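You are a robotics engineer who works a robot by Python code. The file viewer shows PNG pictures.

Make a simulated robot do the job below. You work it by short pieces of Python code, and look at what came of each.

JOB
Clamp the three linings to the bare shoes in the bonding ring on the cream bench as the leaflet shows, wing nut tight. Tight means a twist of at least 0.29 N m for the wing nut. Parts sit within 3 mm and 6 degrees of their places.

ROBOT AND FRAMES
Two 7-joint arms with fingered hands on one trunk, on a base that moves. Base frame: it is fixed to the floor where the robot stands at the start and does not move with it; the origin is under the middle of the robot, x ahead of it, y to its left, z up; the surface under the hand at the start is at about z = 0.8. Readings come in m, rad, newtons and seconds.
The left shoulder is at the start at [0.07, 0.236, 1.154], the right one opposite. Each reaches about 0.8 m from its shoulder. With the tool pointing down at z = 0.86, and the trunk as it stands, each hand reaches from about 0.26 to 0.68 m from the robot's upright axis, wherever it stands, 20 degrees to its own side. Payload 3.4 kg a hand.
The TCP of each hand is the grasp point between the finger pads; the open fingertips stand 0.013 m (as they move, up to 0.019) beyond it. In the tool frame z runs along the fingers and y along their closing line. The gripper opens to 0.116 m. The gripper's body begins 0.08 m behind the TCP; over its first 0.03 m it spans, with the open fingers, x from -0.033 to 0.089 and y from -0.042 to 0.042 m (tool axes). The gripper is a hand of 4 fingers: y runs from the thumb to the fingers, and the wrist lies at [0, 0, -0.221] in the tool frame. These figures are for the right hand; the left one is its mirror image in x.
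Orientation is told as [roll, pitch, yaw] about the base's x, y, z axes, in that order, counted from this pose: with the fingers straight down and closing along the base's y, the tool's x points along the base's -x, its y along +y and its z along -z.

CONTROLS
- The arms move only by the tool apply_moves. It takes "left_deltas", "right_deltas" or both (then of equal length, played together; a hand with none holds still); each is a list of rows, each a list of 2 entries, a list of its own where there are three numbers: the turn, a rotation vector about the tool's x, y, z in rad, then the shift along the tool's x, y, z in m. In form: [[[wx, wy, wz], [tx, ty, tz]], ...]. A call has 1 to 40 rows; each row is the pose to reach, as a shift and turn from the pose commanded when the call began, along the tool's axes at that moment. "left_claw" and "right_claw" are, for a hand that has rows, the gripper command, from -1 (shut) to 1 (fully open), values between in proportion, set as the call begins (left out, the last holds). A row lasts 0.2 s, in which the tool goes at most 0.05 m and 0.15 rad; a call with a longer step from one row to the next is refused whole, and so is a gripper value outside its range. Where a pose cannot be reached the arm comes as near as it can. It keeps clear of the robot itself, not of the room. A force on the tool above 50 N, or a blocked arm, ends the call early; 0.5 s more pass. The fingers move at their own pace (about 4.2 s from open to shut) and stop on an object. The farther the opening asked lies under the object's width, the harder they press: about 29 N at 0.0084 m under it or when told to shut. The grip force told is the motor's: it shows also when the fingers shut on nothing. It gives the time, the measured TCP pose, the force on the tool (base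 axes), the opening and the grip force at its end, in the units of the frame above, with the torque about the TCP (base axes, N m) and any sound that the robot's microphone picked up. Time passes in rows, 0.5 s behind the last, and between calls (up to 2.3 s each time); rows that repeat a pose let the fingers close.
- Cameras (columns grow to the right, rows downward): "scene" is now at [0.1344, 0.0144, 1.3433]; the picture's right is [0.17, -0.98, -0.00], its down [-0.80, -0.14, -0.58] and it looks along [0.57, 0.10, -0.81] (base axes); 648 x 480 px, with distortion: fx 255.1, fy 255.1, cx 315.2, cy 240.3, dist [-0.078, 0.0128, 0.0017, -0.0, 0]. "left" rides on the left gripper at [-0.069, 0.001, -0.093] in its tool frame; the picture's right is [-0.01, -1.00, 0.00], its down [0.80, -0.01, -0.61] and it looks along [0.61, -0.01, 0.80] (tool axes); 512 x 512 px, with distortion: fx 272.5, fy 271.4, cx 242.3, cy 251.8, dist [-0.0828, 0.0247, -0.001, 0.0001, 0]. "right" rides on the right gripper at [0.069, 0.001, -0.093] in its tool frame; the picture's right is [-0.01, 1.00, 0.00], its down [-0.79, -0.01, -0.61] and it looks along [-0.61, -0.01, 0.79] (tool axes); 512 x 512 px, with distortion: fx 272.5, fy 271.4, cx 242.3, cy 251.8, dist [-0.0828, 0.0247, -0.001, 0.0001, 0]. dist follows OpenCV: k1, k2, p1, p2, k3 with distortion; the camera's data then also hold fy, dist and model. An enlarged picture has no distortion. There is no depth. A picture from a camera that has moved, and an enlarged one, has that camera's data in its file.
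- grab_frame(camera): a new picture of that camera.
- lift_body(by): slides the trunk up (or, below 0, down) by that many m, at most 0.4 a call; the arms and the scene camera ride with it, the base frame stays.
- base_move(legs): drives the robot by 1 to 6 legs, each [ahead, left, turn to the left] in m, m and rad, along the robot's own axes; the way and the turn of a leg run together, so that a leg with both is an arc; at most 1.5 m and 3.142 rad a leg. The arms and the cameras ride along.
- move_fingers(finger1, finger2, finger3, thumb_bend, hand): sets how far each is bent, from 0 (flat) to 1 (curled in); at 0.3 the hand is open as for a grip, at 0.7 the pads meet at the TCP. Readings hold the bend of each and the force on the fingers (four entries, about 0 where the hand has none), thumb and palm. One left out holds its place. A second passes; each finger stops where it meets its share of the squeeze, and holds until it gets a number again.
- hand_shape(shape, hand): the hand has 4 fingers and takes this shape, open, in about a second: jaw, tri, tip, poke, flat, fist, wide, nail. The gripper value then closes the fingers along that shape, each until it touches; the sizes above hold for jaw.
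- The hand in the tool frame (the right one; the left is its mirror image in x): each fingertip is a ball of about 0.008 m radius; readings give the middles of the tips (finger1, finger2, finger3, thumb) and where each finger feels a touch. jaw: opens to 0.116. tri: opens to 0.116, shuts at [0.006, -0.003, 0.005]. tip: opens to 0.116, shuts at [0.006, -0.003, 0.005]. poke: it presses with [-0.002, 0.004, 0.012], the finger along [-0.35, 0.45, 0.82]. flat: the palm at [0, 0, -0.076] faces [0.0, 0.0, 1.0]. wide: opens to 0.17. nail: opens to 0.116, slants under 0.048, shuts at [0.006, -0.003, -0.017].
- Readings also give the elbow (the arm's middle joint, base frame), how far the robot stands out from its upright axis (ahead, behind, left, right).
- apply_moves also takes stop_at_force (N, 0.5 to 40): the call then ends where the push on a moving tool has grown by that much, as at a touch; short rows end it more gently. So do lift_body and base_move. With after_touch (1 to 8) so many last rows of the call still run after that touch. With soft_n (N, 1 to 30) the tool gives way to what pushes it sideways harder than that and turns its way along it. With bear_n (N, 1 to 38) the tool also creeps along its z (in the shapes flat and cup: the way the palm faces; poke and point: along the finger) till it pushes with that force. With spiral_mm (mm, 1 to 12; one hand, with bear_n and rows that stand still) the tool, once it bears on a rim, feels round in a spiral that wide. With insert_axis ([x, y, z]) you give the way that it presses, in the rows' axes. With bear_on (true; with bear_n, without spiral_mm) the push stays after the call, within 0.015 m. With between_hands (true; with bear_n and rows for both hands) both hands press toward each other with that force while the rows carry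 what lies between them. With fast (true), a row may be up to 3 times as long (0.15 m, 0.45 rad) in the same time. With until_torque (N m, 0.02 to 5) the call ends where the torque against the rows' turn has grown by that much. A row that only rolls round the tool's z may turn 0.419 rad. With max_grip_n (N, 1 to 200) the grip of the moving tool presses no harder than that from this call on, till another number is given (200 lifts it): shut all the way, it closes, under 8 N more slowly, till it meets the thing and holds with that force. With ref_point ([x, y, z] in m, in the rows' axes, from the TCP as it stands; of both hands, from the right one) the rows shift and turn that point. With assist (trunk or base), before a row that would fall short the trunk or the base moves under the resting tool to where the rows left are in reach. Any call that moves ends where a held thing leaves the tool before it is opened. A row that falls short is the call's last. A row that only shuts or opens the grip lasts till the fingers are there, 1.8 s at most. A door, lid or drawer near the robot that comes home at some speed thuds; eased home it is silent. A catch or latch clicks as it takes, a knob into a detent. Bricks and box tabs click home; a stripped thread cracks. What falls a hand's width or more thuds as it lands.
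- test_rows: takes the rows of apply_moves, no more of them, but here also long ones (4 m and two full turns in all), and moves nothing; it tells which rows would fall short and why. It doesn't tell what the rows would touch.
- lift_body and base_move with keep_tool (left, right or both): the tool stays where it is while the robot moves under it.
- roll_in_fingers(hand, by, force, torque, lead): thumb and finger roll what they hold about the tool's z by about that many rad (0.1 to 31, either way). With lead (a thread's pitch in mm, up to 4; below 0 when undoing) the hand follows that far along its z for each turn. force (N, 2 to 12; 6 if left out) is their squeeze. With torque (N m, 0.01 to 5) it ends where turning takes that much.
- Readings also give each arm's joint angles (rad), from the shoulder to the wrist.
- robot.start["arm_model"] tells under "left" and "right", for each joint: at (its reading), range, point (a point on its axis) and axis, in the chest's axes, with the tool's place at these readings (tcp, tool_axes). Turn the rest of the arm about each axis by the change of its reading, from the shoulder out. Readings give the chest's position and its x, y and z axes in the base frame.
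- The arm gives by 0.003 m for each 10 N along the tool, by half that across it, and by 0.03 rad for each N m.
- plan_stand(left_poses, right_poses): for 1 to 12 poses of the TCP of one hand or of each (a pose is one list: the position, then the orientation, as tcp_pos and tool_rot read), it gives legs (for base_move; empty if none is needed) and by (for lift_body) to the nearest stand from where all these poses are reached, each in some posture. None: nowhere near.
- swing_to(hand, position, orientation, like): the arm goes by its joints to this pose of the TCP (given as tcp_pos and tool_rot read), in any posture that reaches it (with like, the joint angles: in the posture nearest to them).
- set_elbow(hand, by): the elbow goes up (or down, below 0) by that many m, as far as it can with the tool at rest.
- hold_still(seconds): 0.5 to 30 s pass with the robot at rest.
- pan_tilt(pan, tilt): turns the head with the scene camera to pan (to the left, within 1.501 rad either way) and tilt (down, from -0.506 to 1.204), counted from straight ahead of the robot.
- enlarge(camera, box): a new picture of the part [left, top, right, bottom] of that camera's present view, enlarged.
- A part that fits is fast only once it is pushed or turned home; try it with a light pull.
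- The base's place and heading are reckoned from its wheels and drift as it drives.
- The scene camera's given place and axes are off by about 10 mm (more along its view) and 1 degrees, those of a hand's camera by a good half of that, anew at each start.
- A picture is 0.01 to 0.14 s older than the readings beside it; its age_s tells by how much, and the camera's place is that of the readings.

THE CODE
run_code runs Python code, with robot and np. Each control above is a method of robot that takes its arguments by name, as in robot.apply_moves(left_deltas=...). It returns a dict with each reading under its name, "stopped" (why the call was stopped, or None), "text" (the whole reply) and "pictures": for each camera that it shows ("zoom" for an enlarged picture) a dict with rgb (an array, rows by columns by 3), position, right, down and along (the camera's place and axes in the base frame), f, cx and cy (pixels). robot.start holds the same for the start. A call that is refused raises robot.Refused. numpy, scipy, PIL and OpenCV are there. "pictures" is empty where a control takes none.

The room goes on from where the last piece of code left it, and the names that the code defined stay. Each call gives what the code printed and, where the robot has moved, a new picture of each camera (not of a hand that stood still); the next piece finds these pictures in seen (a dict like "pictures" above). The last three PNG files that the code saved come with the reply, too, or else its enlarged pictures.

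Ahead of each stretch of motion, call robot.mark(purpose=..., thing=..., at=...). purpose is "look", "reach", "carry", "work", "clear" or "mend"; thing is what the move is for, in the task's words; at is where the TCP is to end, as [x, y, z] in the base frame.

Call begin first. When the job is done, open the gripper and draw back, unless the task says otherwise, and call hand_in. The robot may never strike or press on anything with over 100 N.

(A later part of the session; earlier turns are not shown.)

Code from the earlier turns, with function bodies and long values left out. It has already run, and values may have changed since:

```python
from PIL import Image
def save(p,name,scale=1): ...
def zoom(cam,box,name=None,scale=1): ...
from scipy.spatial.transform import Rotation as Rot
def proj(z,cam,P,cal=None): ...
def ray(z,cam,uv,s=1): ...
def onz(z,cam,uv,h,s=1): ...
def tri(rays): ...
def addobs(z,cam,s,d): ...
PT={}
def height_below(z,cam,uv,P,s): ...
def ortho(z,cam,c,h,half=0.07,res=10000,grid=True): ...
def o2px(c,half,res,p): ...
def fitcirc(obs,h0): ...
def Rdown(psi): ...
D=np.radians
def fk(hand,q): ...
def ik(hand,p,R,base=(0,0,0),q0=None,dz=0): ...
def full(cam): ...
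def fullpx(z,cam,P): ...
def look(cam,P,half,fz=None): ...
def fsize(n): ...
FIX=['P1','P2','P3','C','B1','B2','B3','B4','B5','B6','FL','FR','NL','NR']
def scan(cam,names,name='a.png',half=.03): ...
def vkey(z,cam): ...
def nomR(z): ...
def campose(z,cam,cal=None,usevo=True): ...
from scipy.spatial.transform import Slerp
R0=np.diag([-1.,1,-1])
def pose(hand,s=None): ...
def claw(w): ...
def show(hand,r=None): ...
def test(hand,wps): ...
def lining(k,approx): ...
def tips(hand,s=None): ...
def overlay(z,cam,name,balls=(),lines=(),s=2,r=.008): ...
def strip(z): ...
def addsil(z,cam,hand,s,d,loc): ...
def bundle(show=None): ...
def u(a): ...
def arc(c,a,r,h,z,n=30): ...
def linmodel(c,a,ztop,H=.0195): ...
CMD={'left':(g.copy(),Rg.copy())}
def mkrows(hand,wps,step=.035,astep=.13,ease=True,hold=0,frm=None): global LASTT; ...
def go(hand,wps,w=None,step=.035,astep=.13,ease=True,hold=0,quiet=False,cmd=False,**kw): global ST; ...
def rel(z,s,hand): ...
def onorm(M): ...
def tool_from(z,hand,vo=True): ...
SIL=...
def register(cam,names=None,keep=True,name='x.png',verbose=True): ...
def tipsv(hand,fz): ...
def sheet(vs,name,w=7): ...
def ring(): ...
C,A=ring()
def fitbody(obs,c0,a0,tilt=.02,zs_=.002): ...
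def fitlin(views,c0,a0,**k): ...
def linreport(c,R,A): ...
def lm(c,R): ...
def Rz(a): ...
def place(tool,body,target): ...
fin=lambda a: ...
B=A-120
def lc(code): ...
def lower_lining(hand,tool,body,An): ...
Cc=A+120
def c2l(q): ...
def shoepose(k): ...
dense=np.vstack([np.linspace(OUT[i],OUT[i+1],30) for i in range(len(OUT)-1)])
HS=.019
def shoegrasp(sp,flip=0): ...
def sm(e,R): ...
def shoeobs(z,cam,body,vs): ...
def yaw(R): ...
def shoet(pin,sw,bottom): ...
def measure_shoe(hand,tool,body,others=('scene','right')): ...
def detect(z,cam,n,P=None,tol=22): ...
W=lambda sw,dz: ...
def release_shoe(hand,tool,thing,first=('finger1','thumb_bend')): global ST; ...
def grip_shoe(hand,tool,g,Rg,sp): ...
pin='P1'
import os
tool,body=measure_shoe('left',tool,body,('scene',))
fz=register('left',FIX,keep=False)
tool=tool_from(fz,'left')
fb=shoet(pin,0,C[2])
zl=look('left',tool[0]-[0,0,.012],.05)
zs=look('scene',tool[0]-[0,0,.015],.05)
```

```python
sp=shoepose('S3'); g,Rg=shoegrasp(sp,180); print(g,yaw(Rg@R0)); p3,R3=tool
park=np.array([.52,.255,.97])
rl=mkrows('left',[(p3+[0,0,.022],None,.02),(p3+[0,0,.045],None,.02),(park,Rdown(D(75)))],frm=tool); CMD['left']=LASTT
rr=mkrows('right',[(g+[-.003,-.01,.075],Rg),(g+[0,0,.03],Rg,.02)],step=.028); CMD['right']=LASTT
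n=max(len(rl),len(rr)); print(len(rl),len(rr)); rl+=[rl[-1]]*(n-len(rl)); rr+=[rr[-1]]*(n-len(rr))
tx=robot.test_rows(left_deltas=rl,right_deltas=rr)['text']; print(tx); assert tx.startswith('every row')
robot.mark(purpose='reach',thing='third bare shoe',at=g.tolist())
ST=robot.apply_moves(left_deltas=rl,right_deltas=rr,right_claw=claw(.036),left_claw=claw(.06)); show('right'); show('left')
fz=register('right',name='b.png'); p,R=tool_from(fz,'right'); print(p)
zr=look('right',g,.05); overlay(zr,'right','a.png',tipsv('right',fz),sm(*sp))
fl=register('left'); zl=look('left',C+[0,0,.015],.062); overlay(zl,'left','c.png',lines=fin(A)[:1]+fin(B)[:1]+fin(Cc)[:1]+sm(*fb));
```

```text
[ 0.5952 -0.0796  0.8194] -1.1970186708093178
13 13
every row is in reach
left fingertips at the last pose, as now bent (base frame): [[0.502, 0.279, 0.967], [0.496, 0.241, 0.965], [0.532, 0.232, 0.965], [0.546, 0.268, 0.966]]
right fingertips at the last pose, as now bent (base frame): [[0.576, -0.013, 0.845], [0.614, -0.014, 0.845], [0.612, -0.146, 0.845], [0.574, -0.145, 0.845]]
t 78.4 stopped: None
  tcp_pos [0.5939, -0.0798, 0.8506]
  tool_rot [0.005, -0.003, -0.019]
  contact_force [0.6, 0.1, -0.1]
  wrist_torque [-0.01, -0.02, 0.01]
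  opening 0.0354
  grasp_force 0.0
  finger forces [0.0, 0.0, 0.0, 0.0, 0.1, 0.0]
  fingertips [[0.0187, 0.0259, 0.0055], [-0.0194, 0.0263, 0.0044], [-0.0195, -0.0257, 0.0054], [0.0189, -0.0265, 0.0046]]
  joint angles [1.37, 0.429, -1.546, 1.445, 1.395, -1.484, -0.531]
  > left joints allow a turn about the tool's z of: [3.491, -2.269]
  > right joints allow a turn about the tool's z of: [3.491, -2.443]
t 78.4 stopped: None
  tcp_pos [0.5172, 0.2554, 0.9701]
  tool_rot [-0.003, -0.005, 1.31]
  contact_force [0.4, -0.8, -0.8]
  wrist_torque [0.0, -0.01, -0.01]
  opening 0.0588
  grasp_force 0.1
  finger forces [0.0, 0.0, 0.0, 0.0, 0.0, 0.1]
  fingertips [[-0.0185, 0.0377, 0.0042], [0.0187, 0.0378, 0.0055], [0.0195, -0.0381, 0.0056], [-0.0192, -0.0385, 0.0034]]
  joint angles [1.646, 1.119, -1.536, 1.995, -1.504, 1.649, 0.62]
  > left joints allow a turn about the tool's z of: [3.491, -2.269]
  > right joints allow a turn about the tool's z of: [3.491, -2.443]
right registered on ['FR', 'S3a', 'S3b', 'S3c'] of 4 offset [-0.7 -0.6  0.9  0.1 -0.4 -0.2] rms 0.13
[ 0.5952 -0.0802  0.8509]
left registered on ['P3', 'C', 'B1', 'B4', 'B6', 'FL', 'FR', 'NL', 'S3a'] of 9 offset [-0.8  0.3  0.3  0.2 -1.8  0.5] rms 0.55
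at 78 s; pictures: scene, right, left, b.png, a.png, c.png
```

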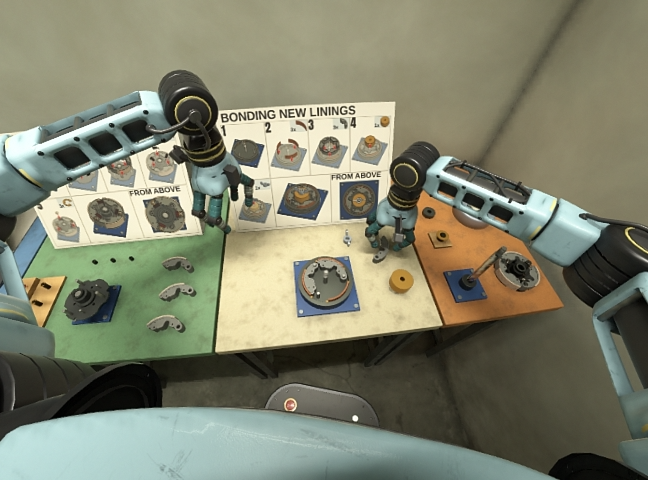

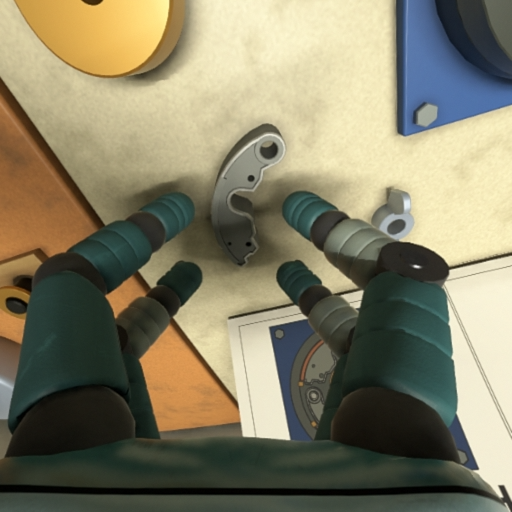

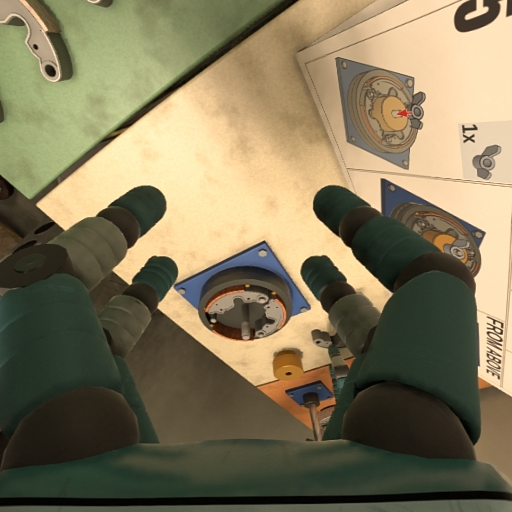

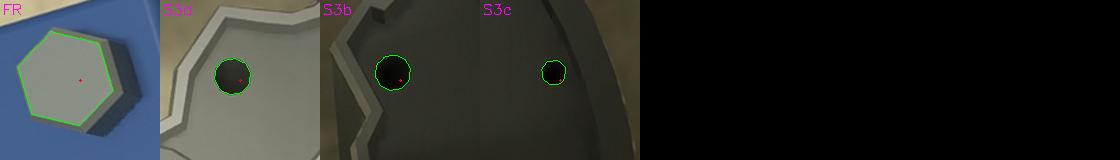

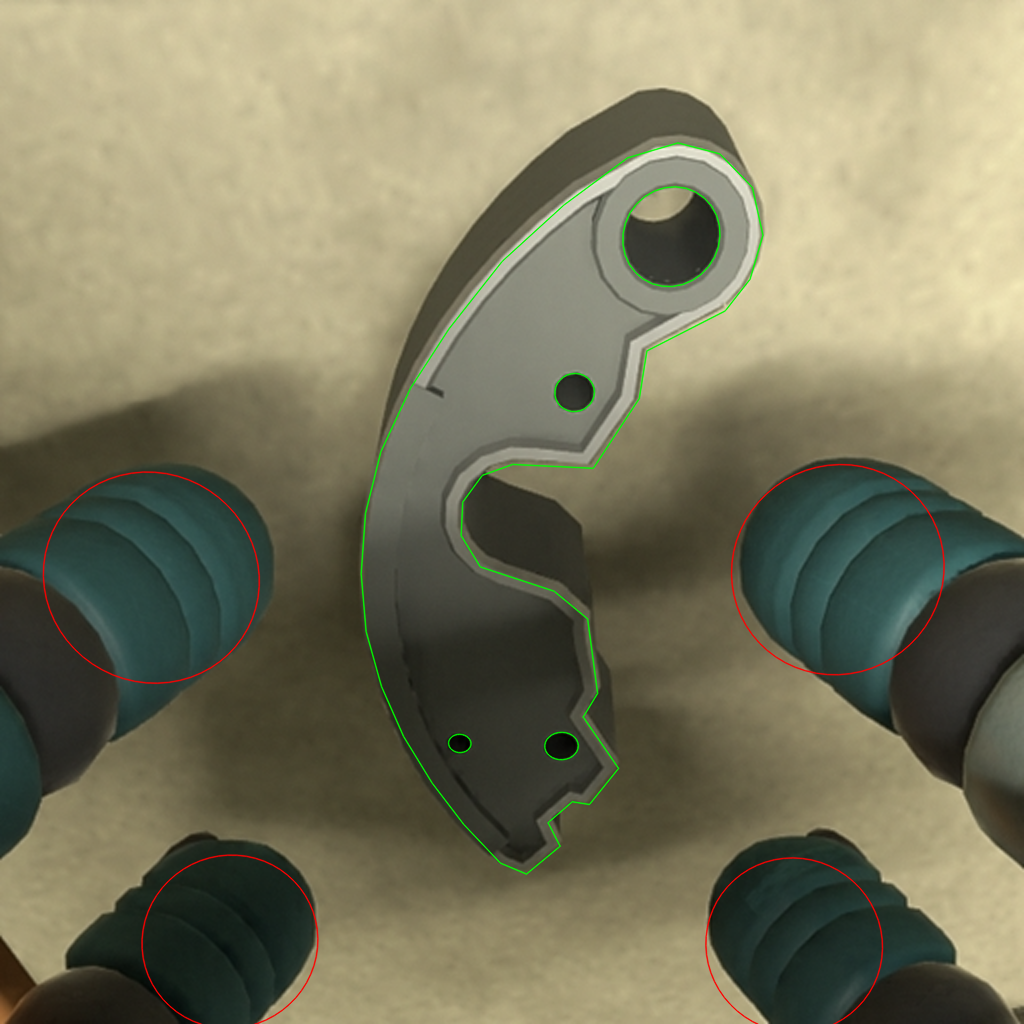

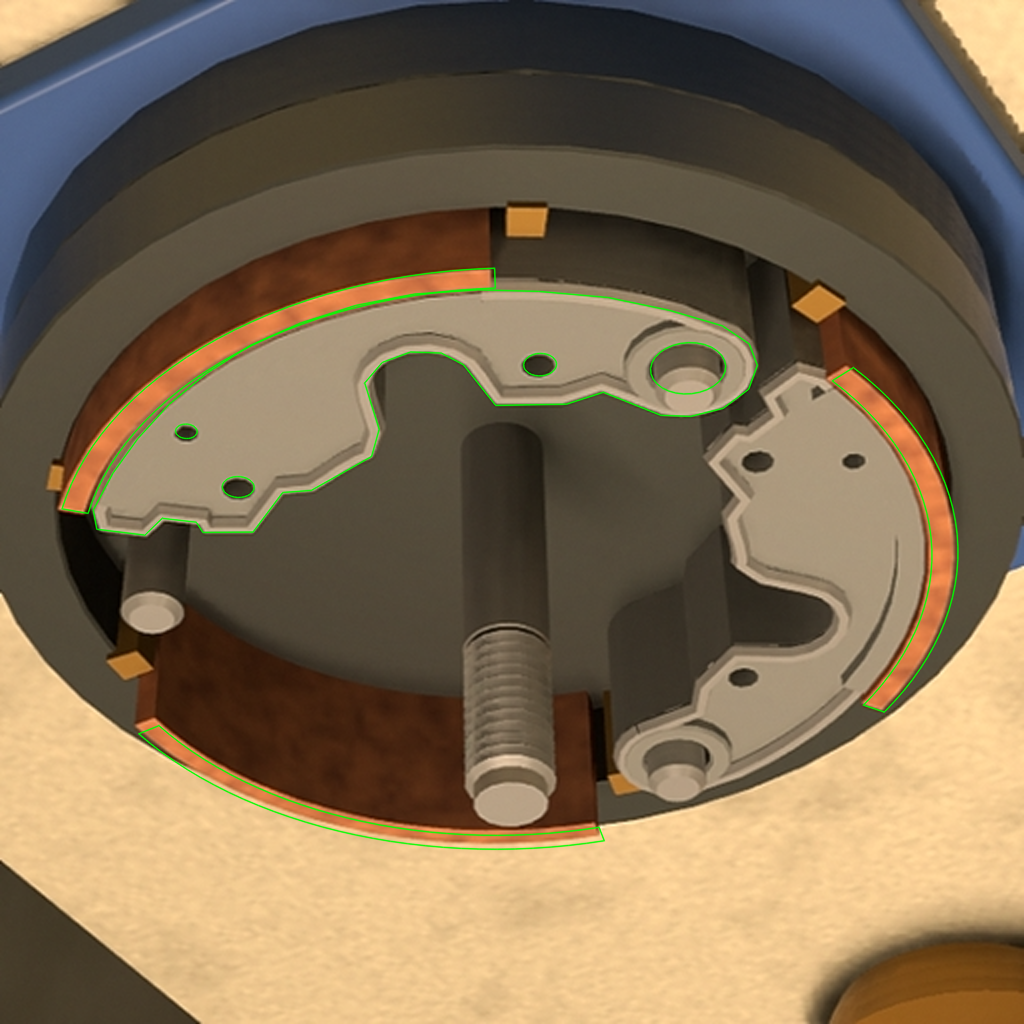

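```python
pc,Rc=tool_from(zr,'right',False); y=.0261; Tn=np.array([[.019,y,.005],[-.019,y,.005],[-.019,-y,.005],[.019,-y,.005]])@Rc.T+pc
for i,pts in {3:[(273,565),(245,492),(180,464),(245,635)],0:[(740,565),(775,485),(845,458),(770,635)],2:[(316,920),(290,860),(300,965)],1:[(709,912),(735,858),(725,965)]}.items():
    for uv in pts: SIL.append((strip(zr),'right',Tn[i],(np.array(uv,float)+.5)/2-.5,True))
fs=register('scene')
bundle(['C','P3','K','N','S3e']); C,A=ring(); B=A-120; Cc=A+120; PTOP=PT['P3'][2]; print(C,A)
zs=look('scene',C+[0,0,.015],.062); overlay(zs,'scene','a.png',lines=fin(B)[:1]+sm(*shoet('P3',1.2,C[2]))[:1])
z_t=look('left',PT['C']-[0,0,.01],.02); z_k=look('left',PT['K']-[0,0,.015],.04); z_n=look('right',PT['N'],.03); z_n2=look('scene',PT['N'],.03)
Image.fromarray(np.vstack([np.hstack([z_t['rgb'],z_k['rgb']]),np.hstack([z_n['rgb'],np.pad(z_n2['rgb'][:,68:580],((0,512-z_n2['rgb'].shape[0]),(0,0),(0,0)))])])).resize((1536,1536),Image.LANCZOS).save('b.png')
```

```text
scene registered on ['P1', 'P2', 'P3', 'C', 'B1', 'B4', 'B5', 'FL', 'FR', 'NL', 'NR', 'S3a', 'S3b', 'S3c'] of 14 offset [-0.2 -0.1  0.  -0.   0.2 -0.1] rms 0.3
rms 0.5351008643721396 sil 0.8271623037309523 worst [(6, 'left', 'L2a', 3.0), (25, 'right', 'L3b', 3.0), (13, 'scene', 'L3b', 2.9), (219, 'left', 'B5', 2.4)]
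scene [-11.8  -4.4  -9.8  -9.4  -3.   -3.6] +- [0.5 0.4 0.5 0.6 0.8 1. ]
left [ 0.9 -0.8 -1.6 -9.   3.4 10.5] +- [0.2 0.2 0.3 0.5 0.8 0.9]
right [ 1.6 -1.7 -3.1  9.7 -0.8 -0.3] +- [0.2 0.2 0.4 0.8 0.9 1. ]
view offsets rms [0.35 0.27 0.55 0.42 0.65 0.41]
C [0.4708 0.0497 0.8697]; P3 [0.4309 0.0591 0.8437]; K [ 0.5021 -0.1227  0.8337]; N [0.608  0.0123 0.8116]; S3e [ 0.5598 -0.0651  0.8194]; 
[0.4708 0.0497 0.8206] -6.814604316115289
at 78 s; pictures: a.png, b.png
```

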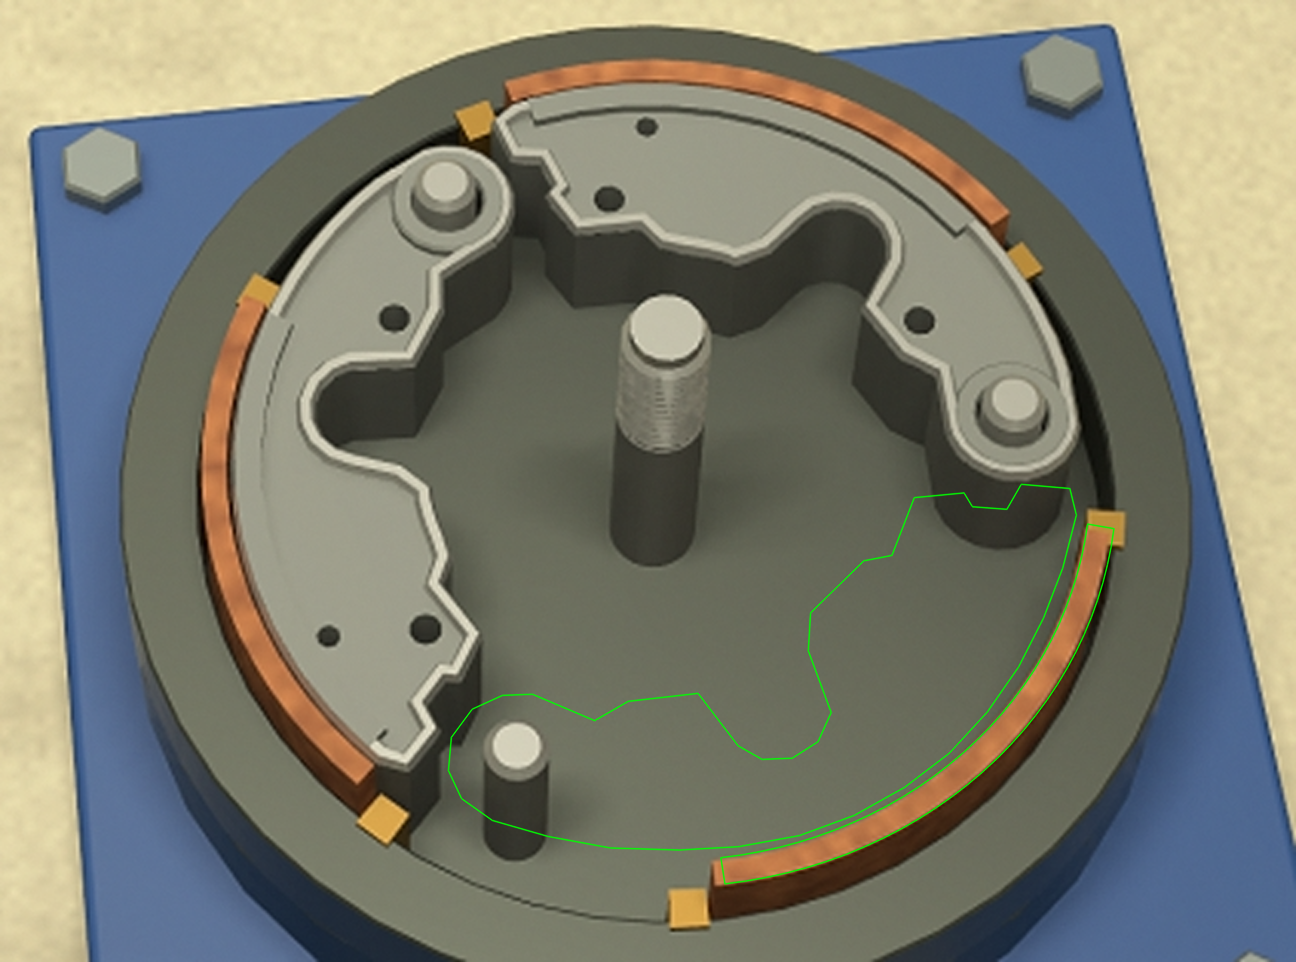

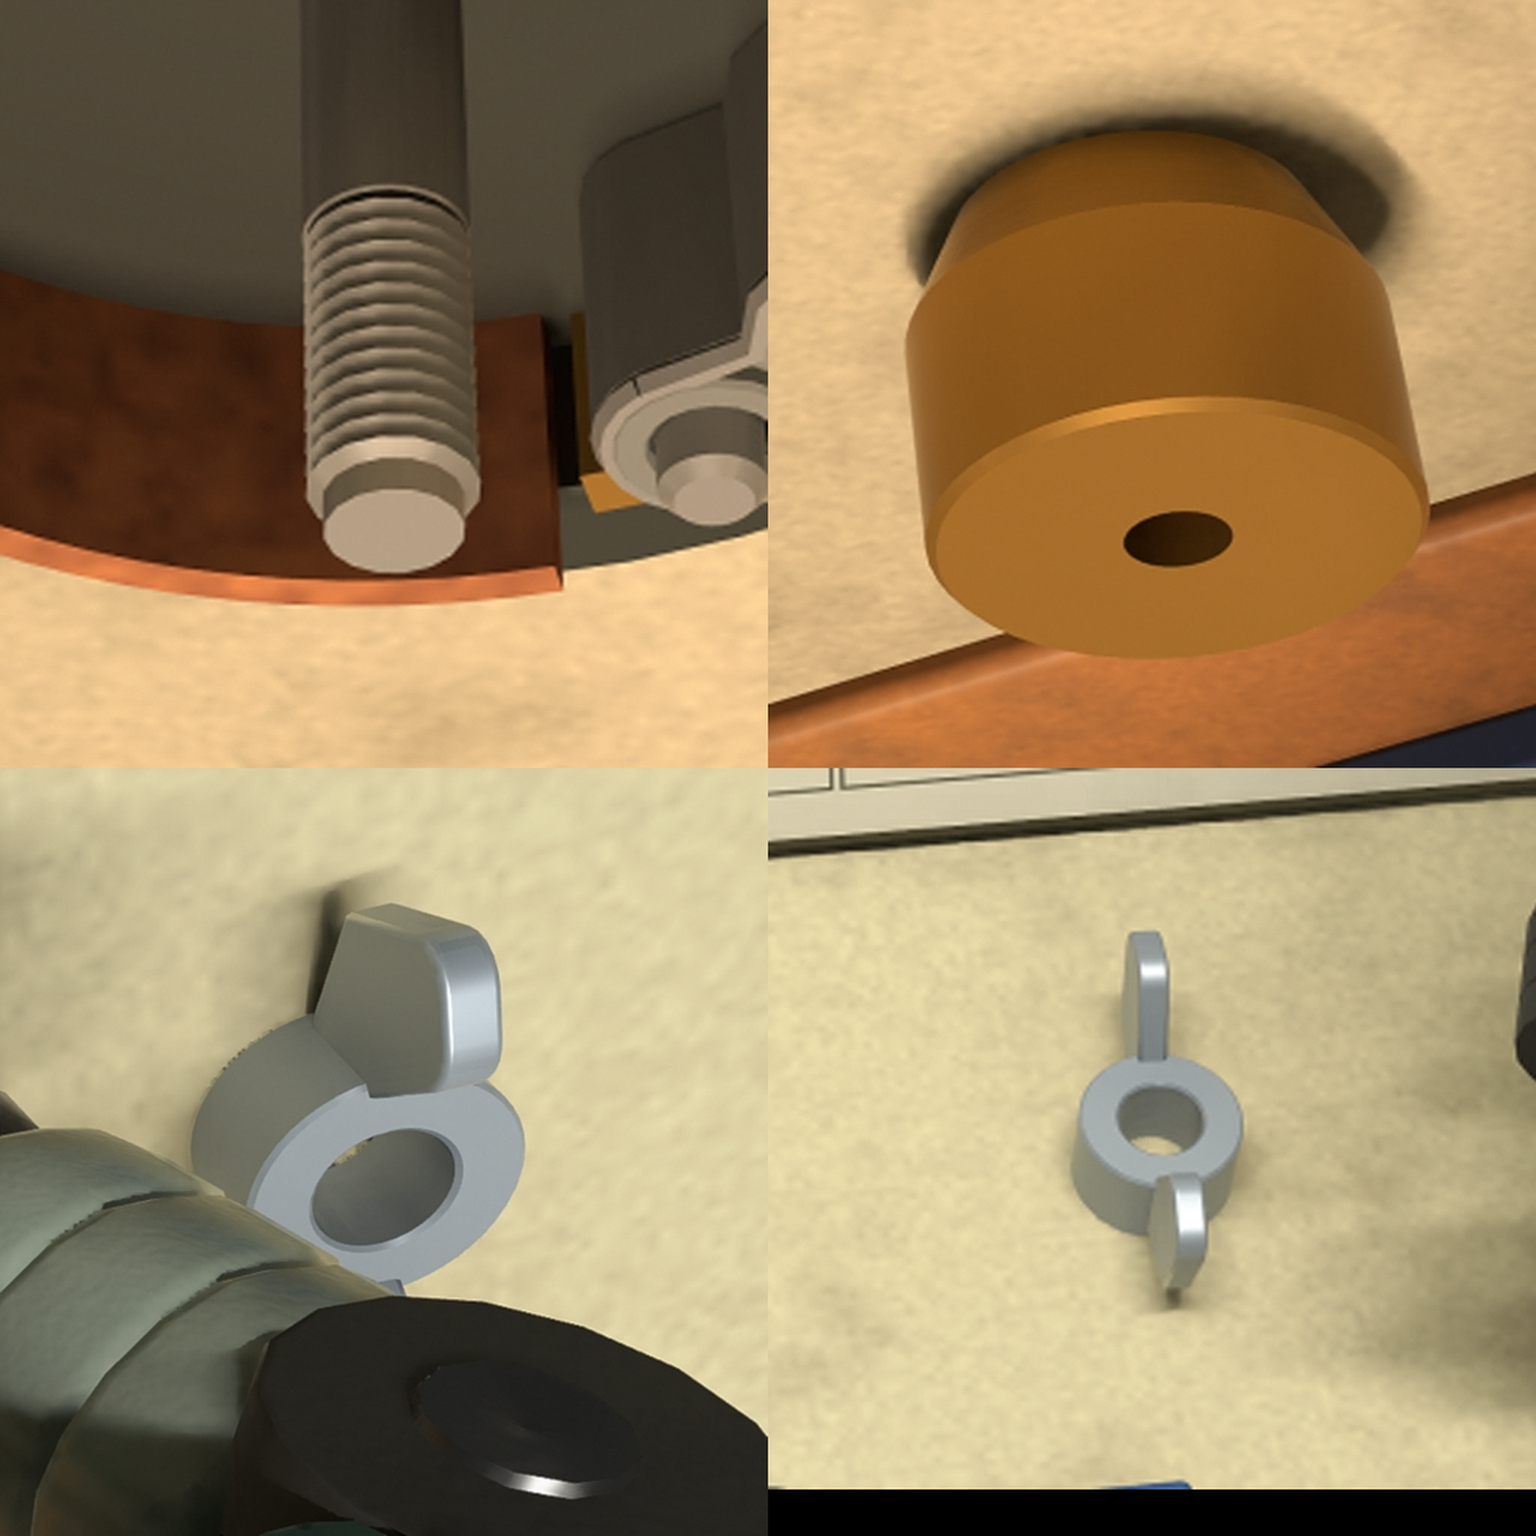

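```python
p,R=tool_from(fz,'right'); print(p)
sp=shoepose('S3'); g,Rg=shoegrasp(sp,180)
FEAT=FIX
tool,body=grip_shoe('right',(p,R),g,Rg,sp)
pin='P3'; p,R=tool
t,Rt=place(tool,body,shoet(pin,1.2,PTOP+.026)); print(t)
CMD['right']=tool
robot.mark(purpose='carry',thing='third bare shoe',at=[t[0],t[1],.852])
go('right',[(p+[0,0,.025],R,.02),(p+[-.04,.025,.08],Rdown(D(-12))),(t+[0.004,-.004,.014],Rt),(t,Rt,.012)],cmd=True)
tool,body=measure_shoe('right',tool,body,('left','scene'))
```

```text
[ 0.595  -0.0799  0.8509]
None [0.594, -0.079, 0.819] [0.0, 0.0, 0.0, 0.0, 0.0, 0.0]
t 81.5 stopped: None
  tcp_pos [0.5941, -0.0789, 0.8187]
  tool_rot [-0.006, -0.003, -0.017]
  contact_force [0.7, 0.3, 0.5]
  wrist_torque [0.04, -0.01, 0.0]
  opening 0.0184
  grasp_force 12.1
  finger forces [10.1, 11.8, 9.9, 0.0, 11.8, 0.0]
  fingertips [[0.0192, 0.0179, 0.0043], [-0.0187, 0.0169, 0.0054], [-0.0191, -0.0159, 0.0045], [0.019, -0.0163, 0.0044]]
  joint angles [1.319, 0.405, -1.573, 1.403, 1.351, -1.435, -0.539]
  > right joints allow a turn about the tool's z of: [4.189, -2.443]
  err mm [-1.4  0.9 -1.2]
right registered on ['FR'] of 1 offset [-0.2  0.2  0.3 -0.1 -0.1  0. ] rms 0.04
[ 0.5952 -0.0787  0.8185] [[0.0222, 0.0115, 0.0036], [-0.0201, 0.0119, 0.0047], [-0.0164, -0.0109, 0.0041], [0.0169, -0.0112, 0.004]]
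fit rms 0.17 offset mm [-0.21  0.88 -0.14] rot deg [0.02 0.12 0.67]
[0.4481 0.0247 0.8881]
t 84.1 stopped: None
  tcp_pos [0.4474, 0.0237, 0.8903]
  tool_rot [-0.005, -0.001, -0.745]
  contact_force [-0.7, 0.1, -0.2]
  wrist_torque [-0.01, 0.0, -0.01]
  opening 0.0184
  grasp_force 11.6
  finger forces [10.1, 11.6, 9.7, 0.1, 11.5, 0.1]
  fingertips [[0.0192, 0.0179, 0.0043], [-0.0187, 0.0169, 0.0054], [-0.0191, -0.0159, 0.0045], [0.019, -0.0163, 0.0044]]
  joint angles [1.384, 0.267, -1.532, 1.859, 1.396, -1.613, 0.759]
  > right joints allow a turn about the tool's z of: [2.269, -3.665]
  err mm [-0.7 -1.   2.2]
right registered on ['P1', 'B1', 'B4', 'B5', 'FL', 'FR', 'NL'] of 7 offset [ 0.   0.3 -1.6  0.1 -0.4  0.5] rms 0.35
tool [0.4472 0.0231 0.8914]
[('right', 'e'), ('right', 'a'), ('right', 'b'), ('right', 'c'), ('left', 'e'), ('left', 'a'), ('scene', 'e'), ('scene', 'a')]
fit rms 0.23 offset mm [ 0.19 -0.09 -0.52] rot deg [-0.06  0.2  -0.07]
eye bottom - pin top mm [-0.51 -1.64 29.  ] eye top [-0.45 -1.62 48.  ] swing 0.73 over floor 52.1
at 84 s; pictures: scene, right, b.png, a.png, c.png
```

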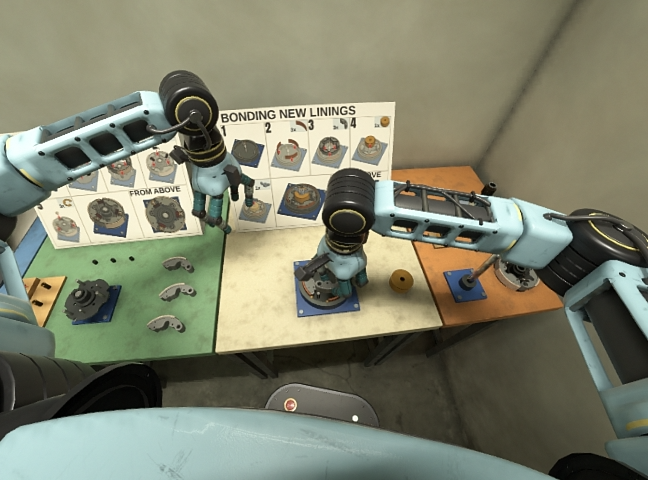

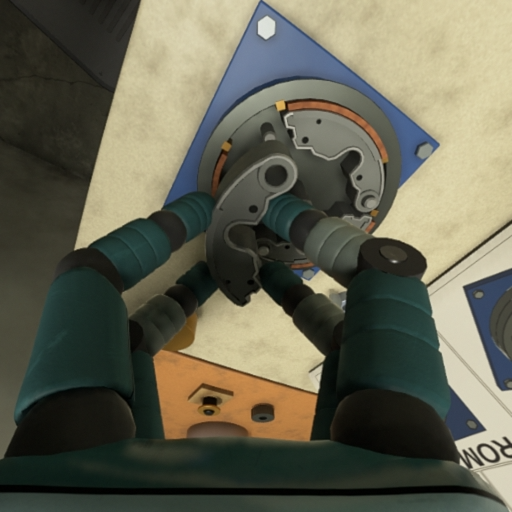

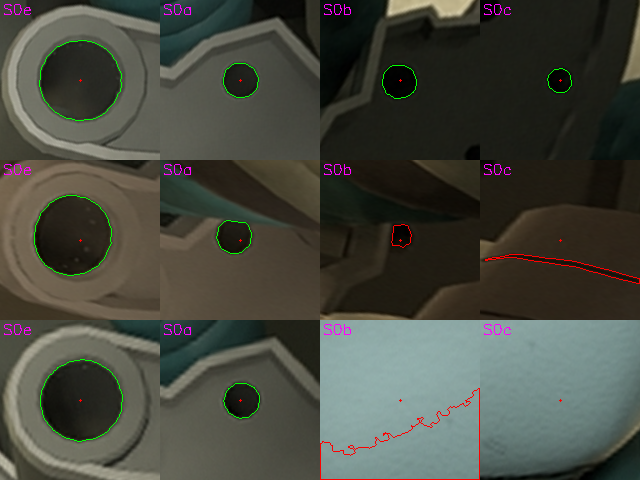

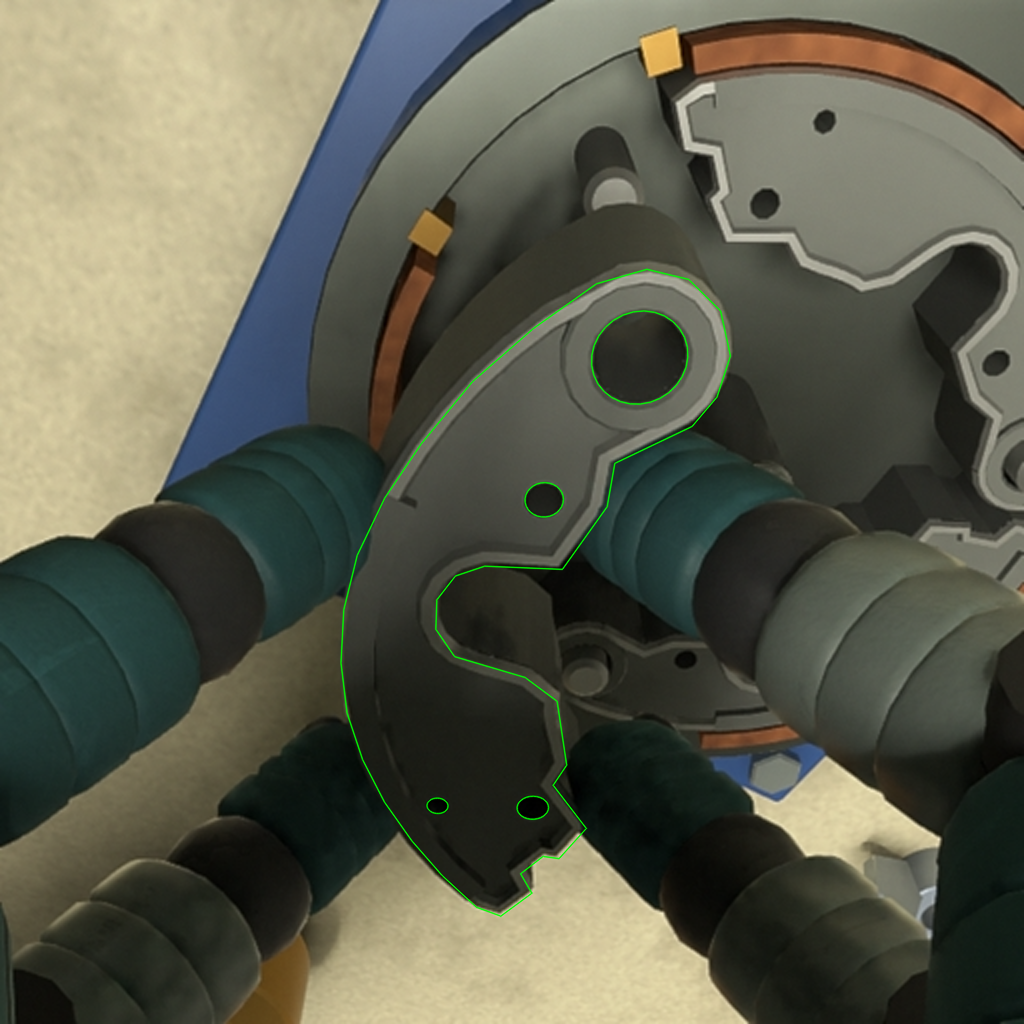

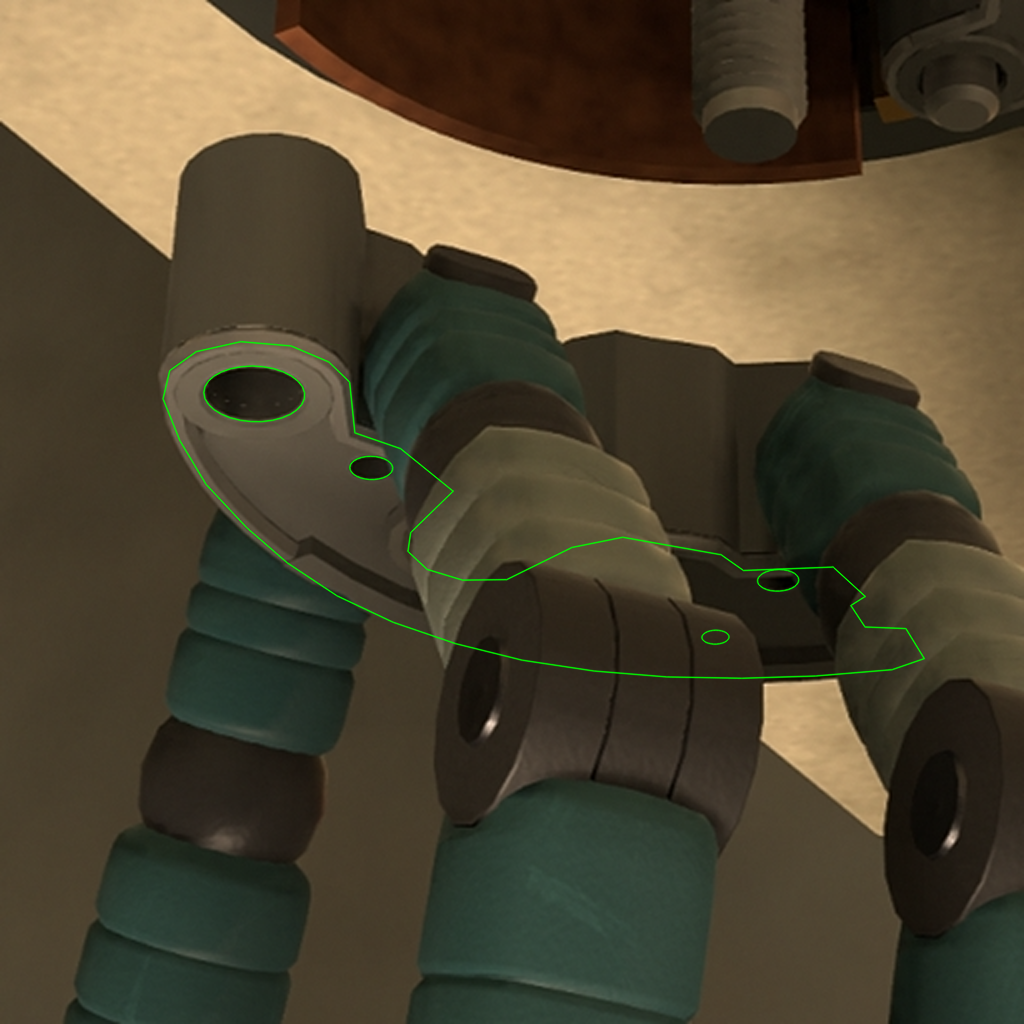

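```python
def blend(tool,cmd,k): return (tool[0]+k*(cmd[0]-tool[0]),Slerp([0,1],Rot.from_matrix([tool[1],cmd[1]]))(k).as_matrix())
CMD['right']=blend(tool,CMD['right'],.5)
go('right',[W(1.2,.018),W(1.2,.0025)],step=.008,cmd=True,ease=False,stop_at_force=3)
tool,body=measure_shoe('right',tool,body,('left','scene')); os.remove('b.png')
def gaps(body):
    Wd=(dense-[0,0,HS])@body[1].T+body[0]; d=(Wd-C)[:,:2]; an=np.degrees(np.arctan2(d[:,1],d[:,0])); s=np.abs(an-B)<36.2
    print('toe-boss gap %.1f, lining gap %.1f'%(np.linalg.norm((Wd-PT['P2'])[:,:2],axis=1).min()*1000-7.8,49.5-np.linalg.norm(d[s],axis=1).max()*1000))
gaps(body)
```

```text
t 85.6 stopped: None
  tcp_pos [0.447, 0.0241, 0.8643]
  tool_rot [-0.006, 0.004, -0.737]
  contact_force [0.6, -0.6, -1.4]
  wrist_torque [0.01, 0.02, -0.01]
  opening 0.0184
  grasp_force 12.2
  finger forces [10.0, 11.6, 9.8, 0.0, 11.6, 0.0]
  fingertips [[0.0192, 0.0179, 0.0043], [-0.0187, 0.0169, 0.0054], [-0.0191, -0.0159, 0.0045], [0.019, -0.0163, 0.0044]]
  joint angles [1.342, 0.26, -1.574, 1.834, 1.344, -1.571, 0.738]
  > right joints allow a turn about the tool's z of: [2.443, -3.665]
  err mm [-0.9 -0.7 -0.6]
right registered on ['B4', 'B5', 'FL', 'NL'] of 4 offset [ 1.3  0.3 -0.1  0.3  0.3 -0.3] rms 0.33
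tool [0.4476 0.0245 0.8644]
[('right', 'e'), ('right', 'a'), ('right', 'b'), ('right', 'c'), ('left', 'e'), ('left', 'a'), ('scene', 'e'), ('scene', 'a')]
fit rms 0.37 offset mm [ 0.06 -0.    0.11] rot deg [-0.06  0.42 -0.07]
eye bottom - pin top mm [-0.43 -0.36  2.15] eye top [-0.29 -0.34 21.15] swing 1.22 over floor 25.2
toe-boss gap 1.4, lining gap 0.4
at 86 s; pictures: scene, right, a.png, c.png
```

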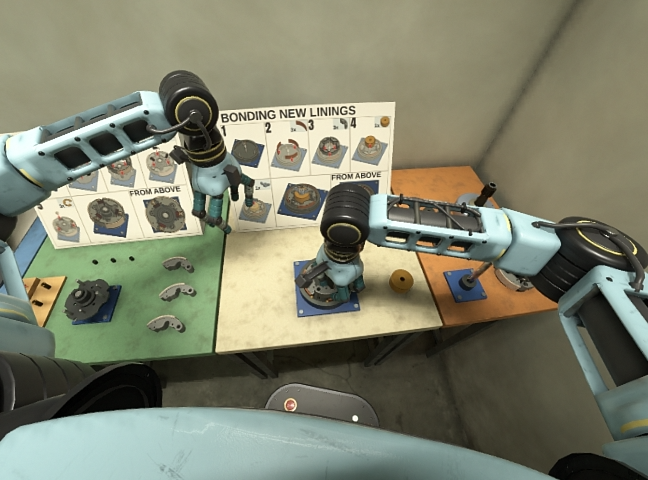

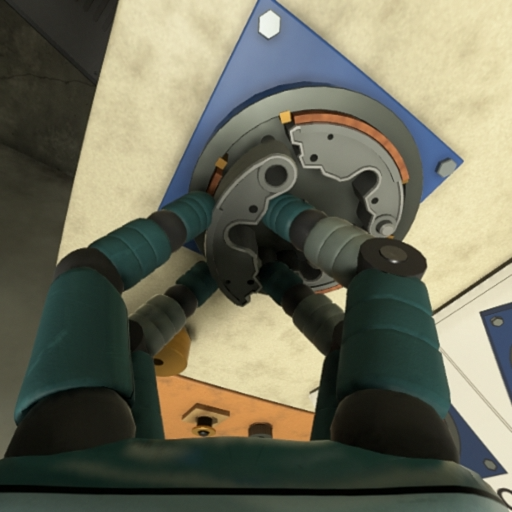

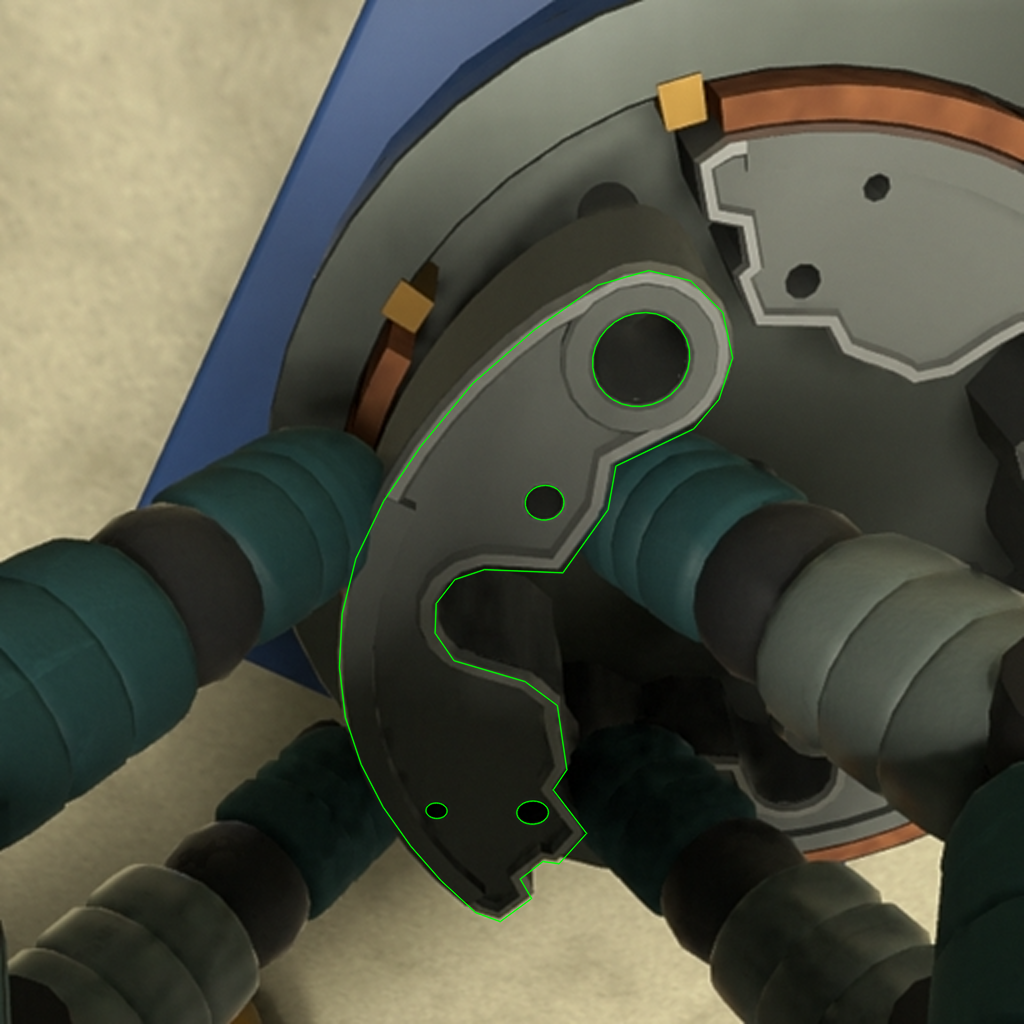

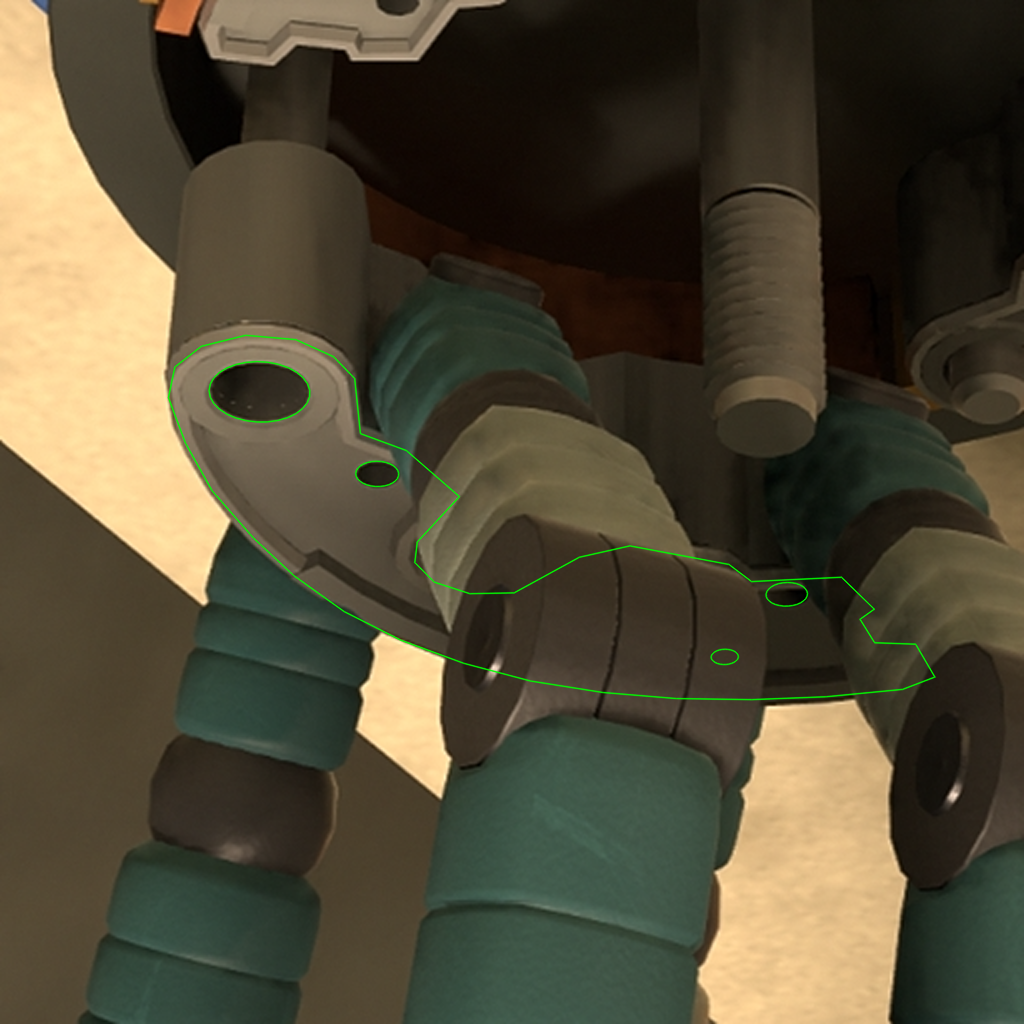

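```python
CMD['right']=tool
go('right',[W(1.3,.0012)+(.0012,),W(1.3,-.0055),W(.5,-.0088),W(.5,-.0113)],step=.0013,astep=.025,cmd=True,ease=False,stop_at_force=2.5)
tool,body=measure_shoe('right',tool,body,('left','scene')); os.remove('b.png'); gaps(body)
```

```text
t 88.1 stopped: None
  tcp_pos [0.4478, 0.0256, 0.8517]
  tool_rot [-0.003, -0.004, -0.743]
  contact_force [-0.6, 0.1, -0.1]
  wrist_torque [0.01, 0.06, 0.0]
  opening 0.0186
  grasp_force 11.8
  finger forces [9.7, 12.3, 10.6, 0.1, 13.8, 0.1]
  fingertips [[0.0189, 0.0163, 0.0046], [-0.0187, 0.0169, 0.0054], [-0.0191, -0.0159, 0.0045], [0.0181, -0.0165, 0.0041]]
  joint angles [1.325, 0.257, -1.593, 1.822, 1.314, -1.552, 0.744]
  > right joints allow a turn about the tool's z of: [2.443, -3.665]
  err mm [0.3 1.  0.6]
right registered on ['B4', 'B5', 'NL'] of 3 offset [ 0.6  0.6 -1.2  0.2  0.2  0. ] rms 0.29
tool [0.4484 0.0252 0.8526]
[('right', 'e'), ('right', 'a'), ('right', 'b'), ('right', 'c'), ('left', 'e'), ('left', 'a'), ('scene', 'e'), ('scene', 'a')]
fit rms 0.39 offset mm [-0.22 -0.26 -0.01] rot deg [-0.11  0.02  0.4 ]
eye bottom - pin top mm [ 0.52  0.16 -9.85] eye top [0.53 0.2  9.15] swing 1.11 over floor 13.2
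toe-boss gap 0.5, lining gap 1.4
at 88 s; pictures: scene, right, a.png, c.png
```

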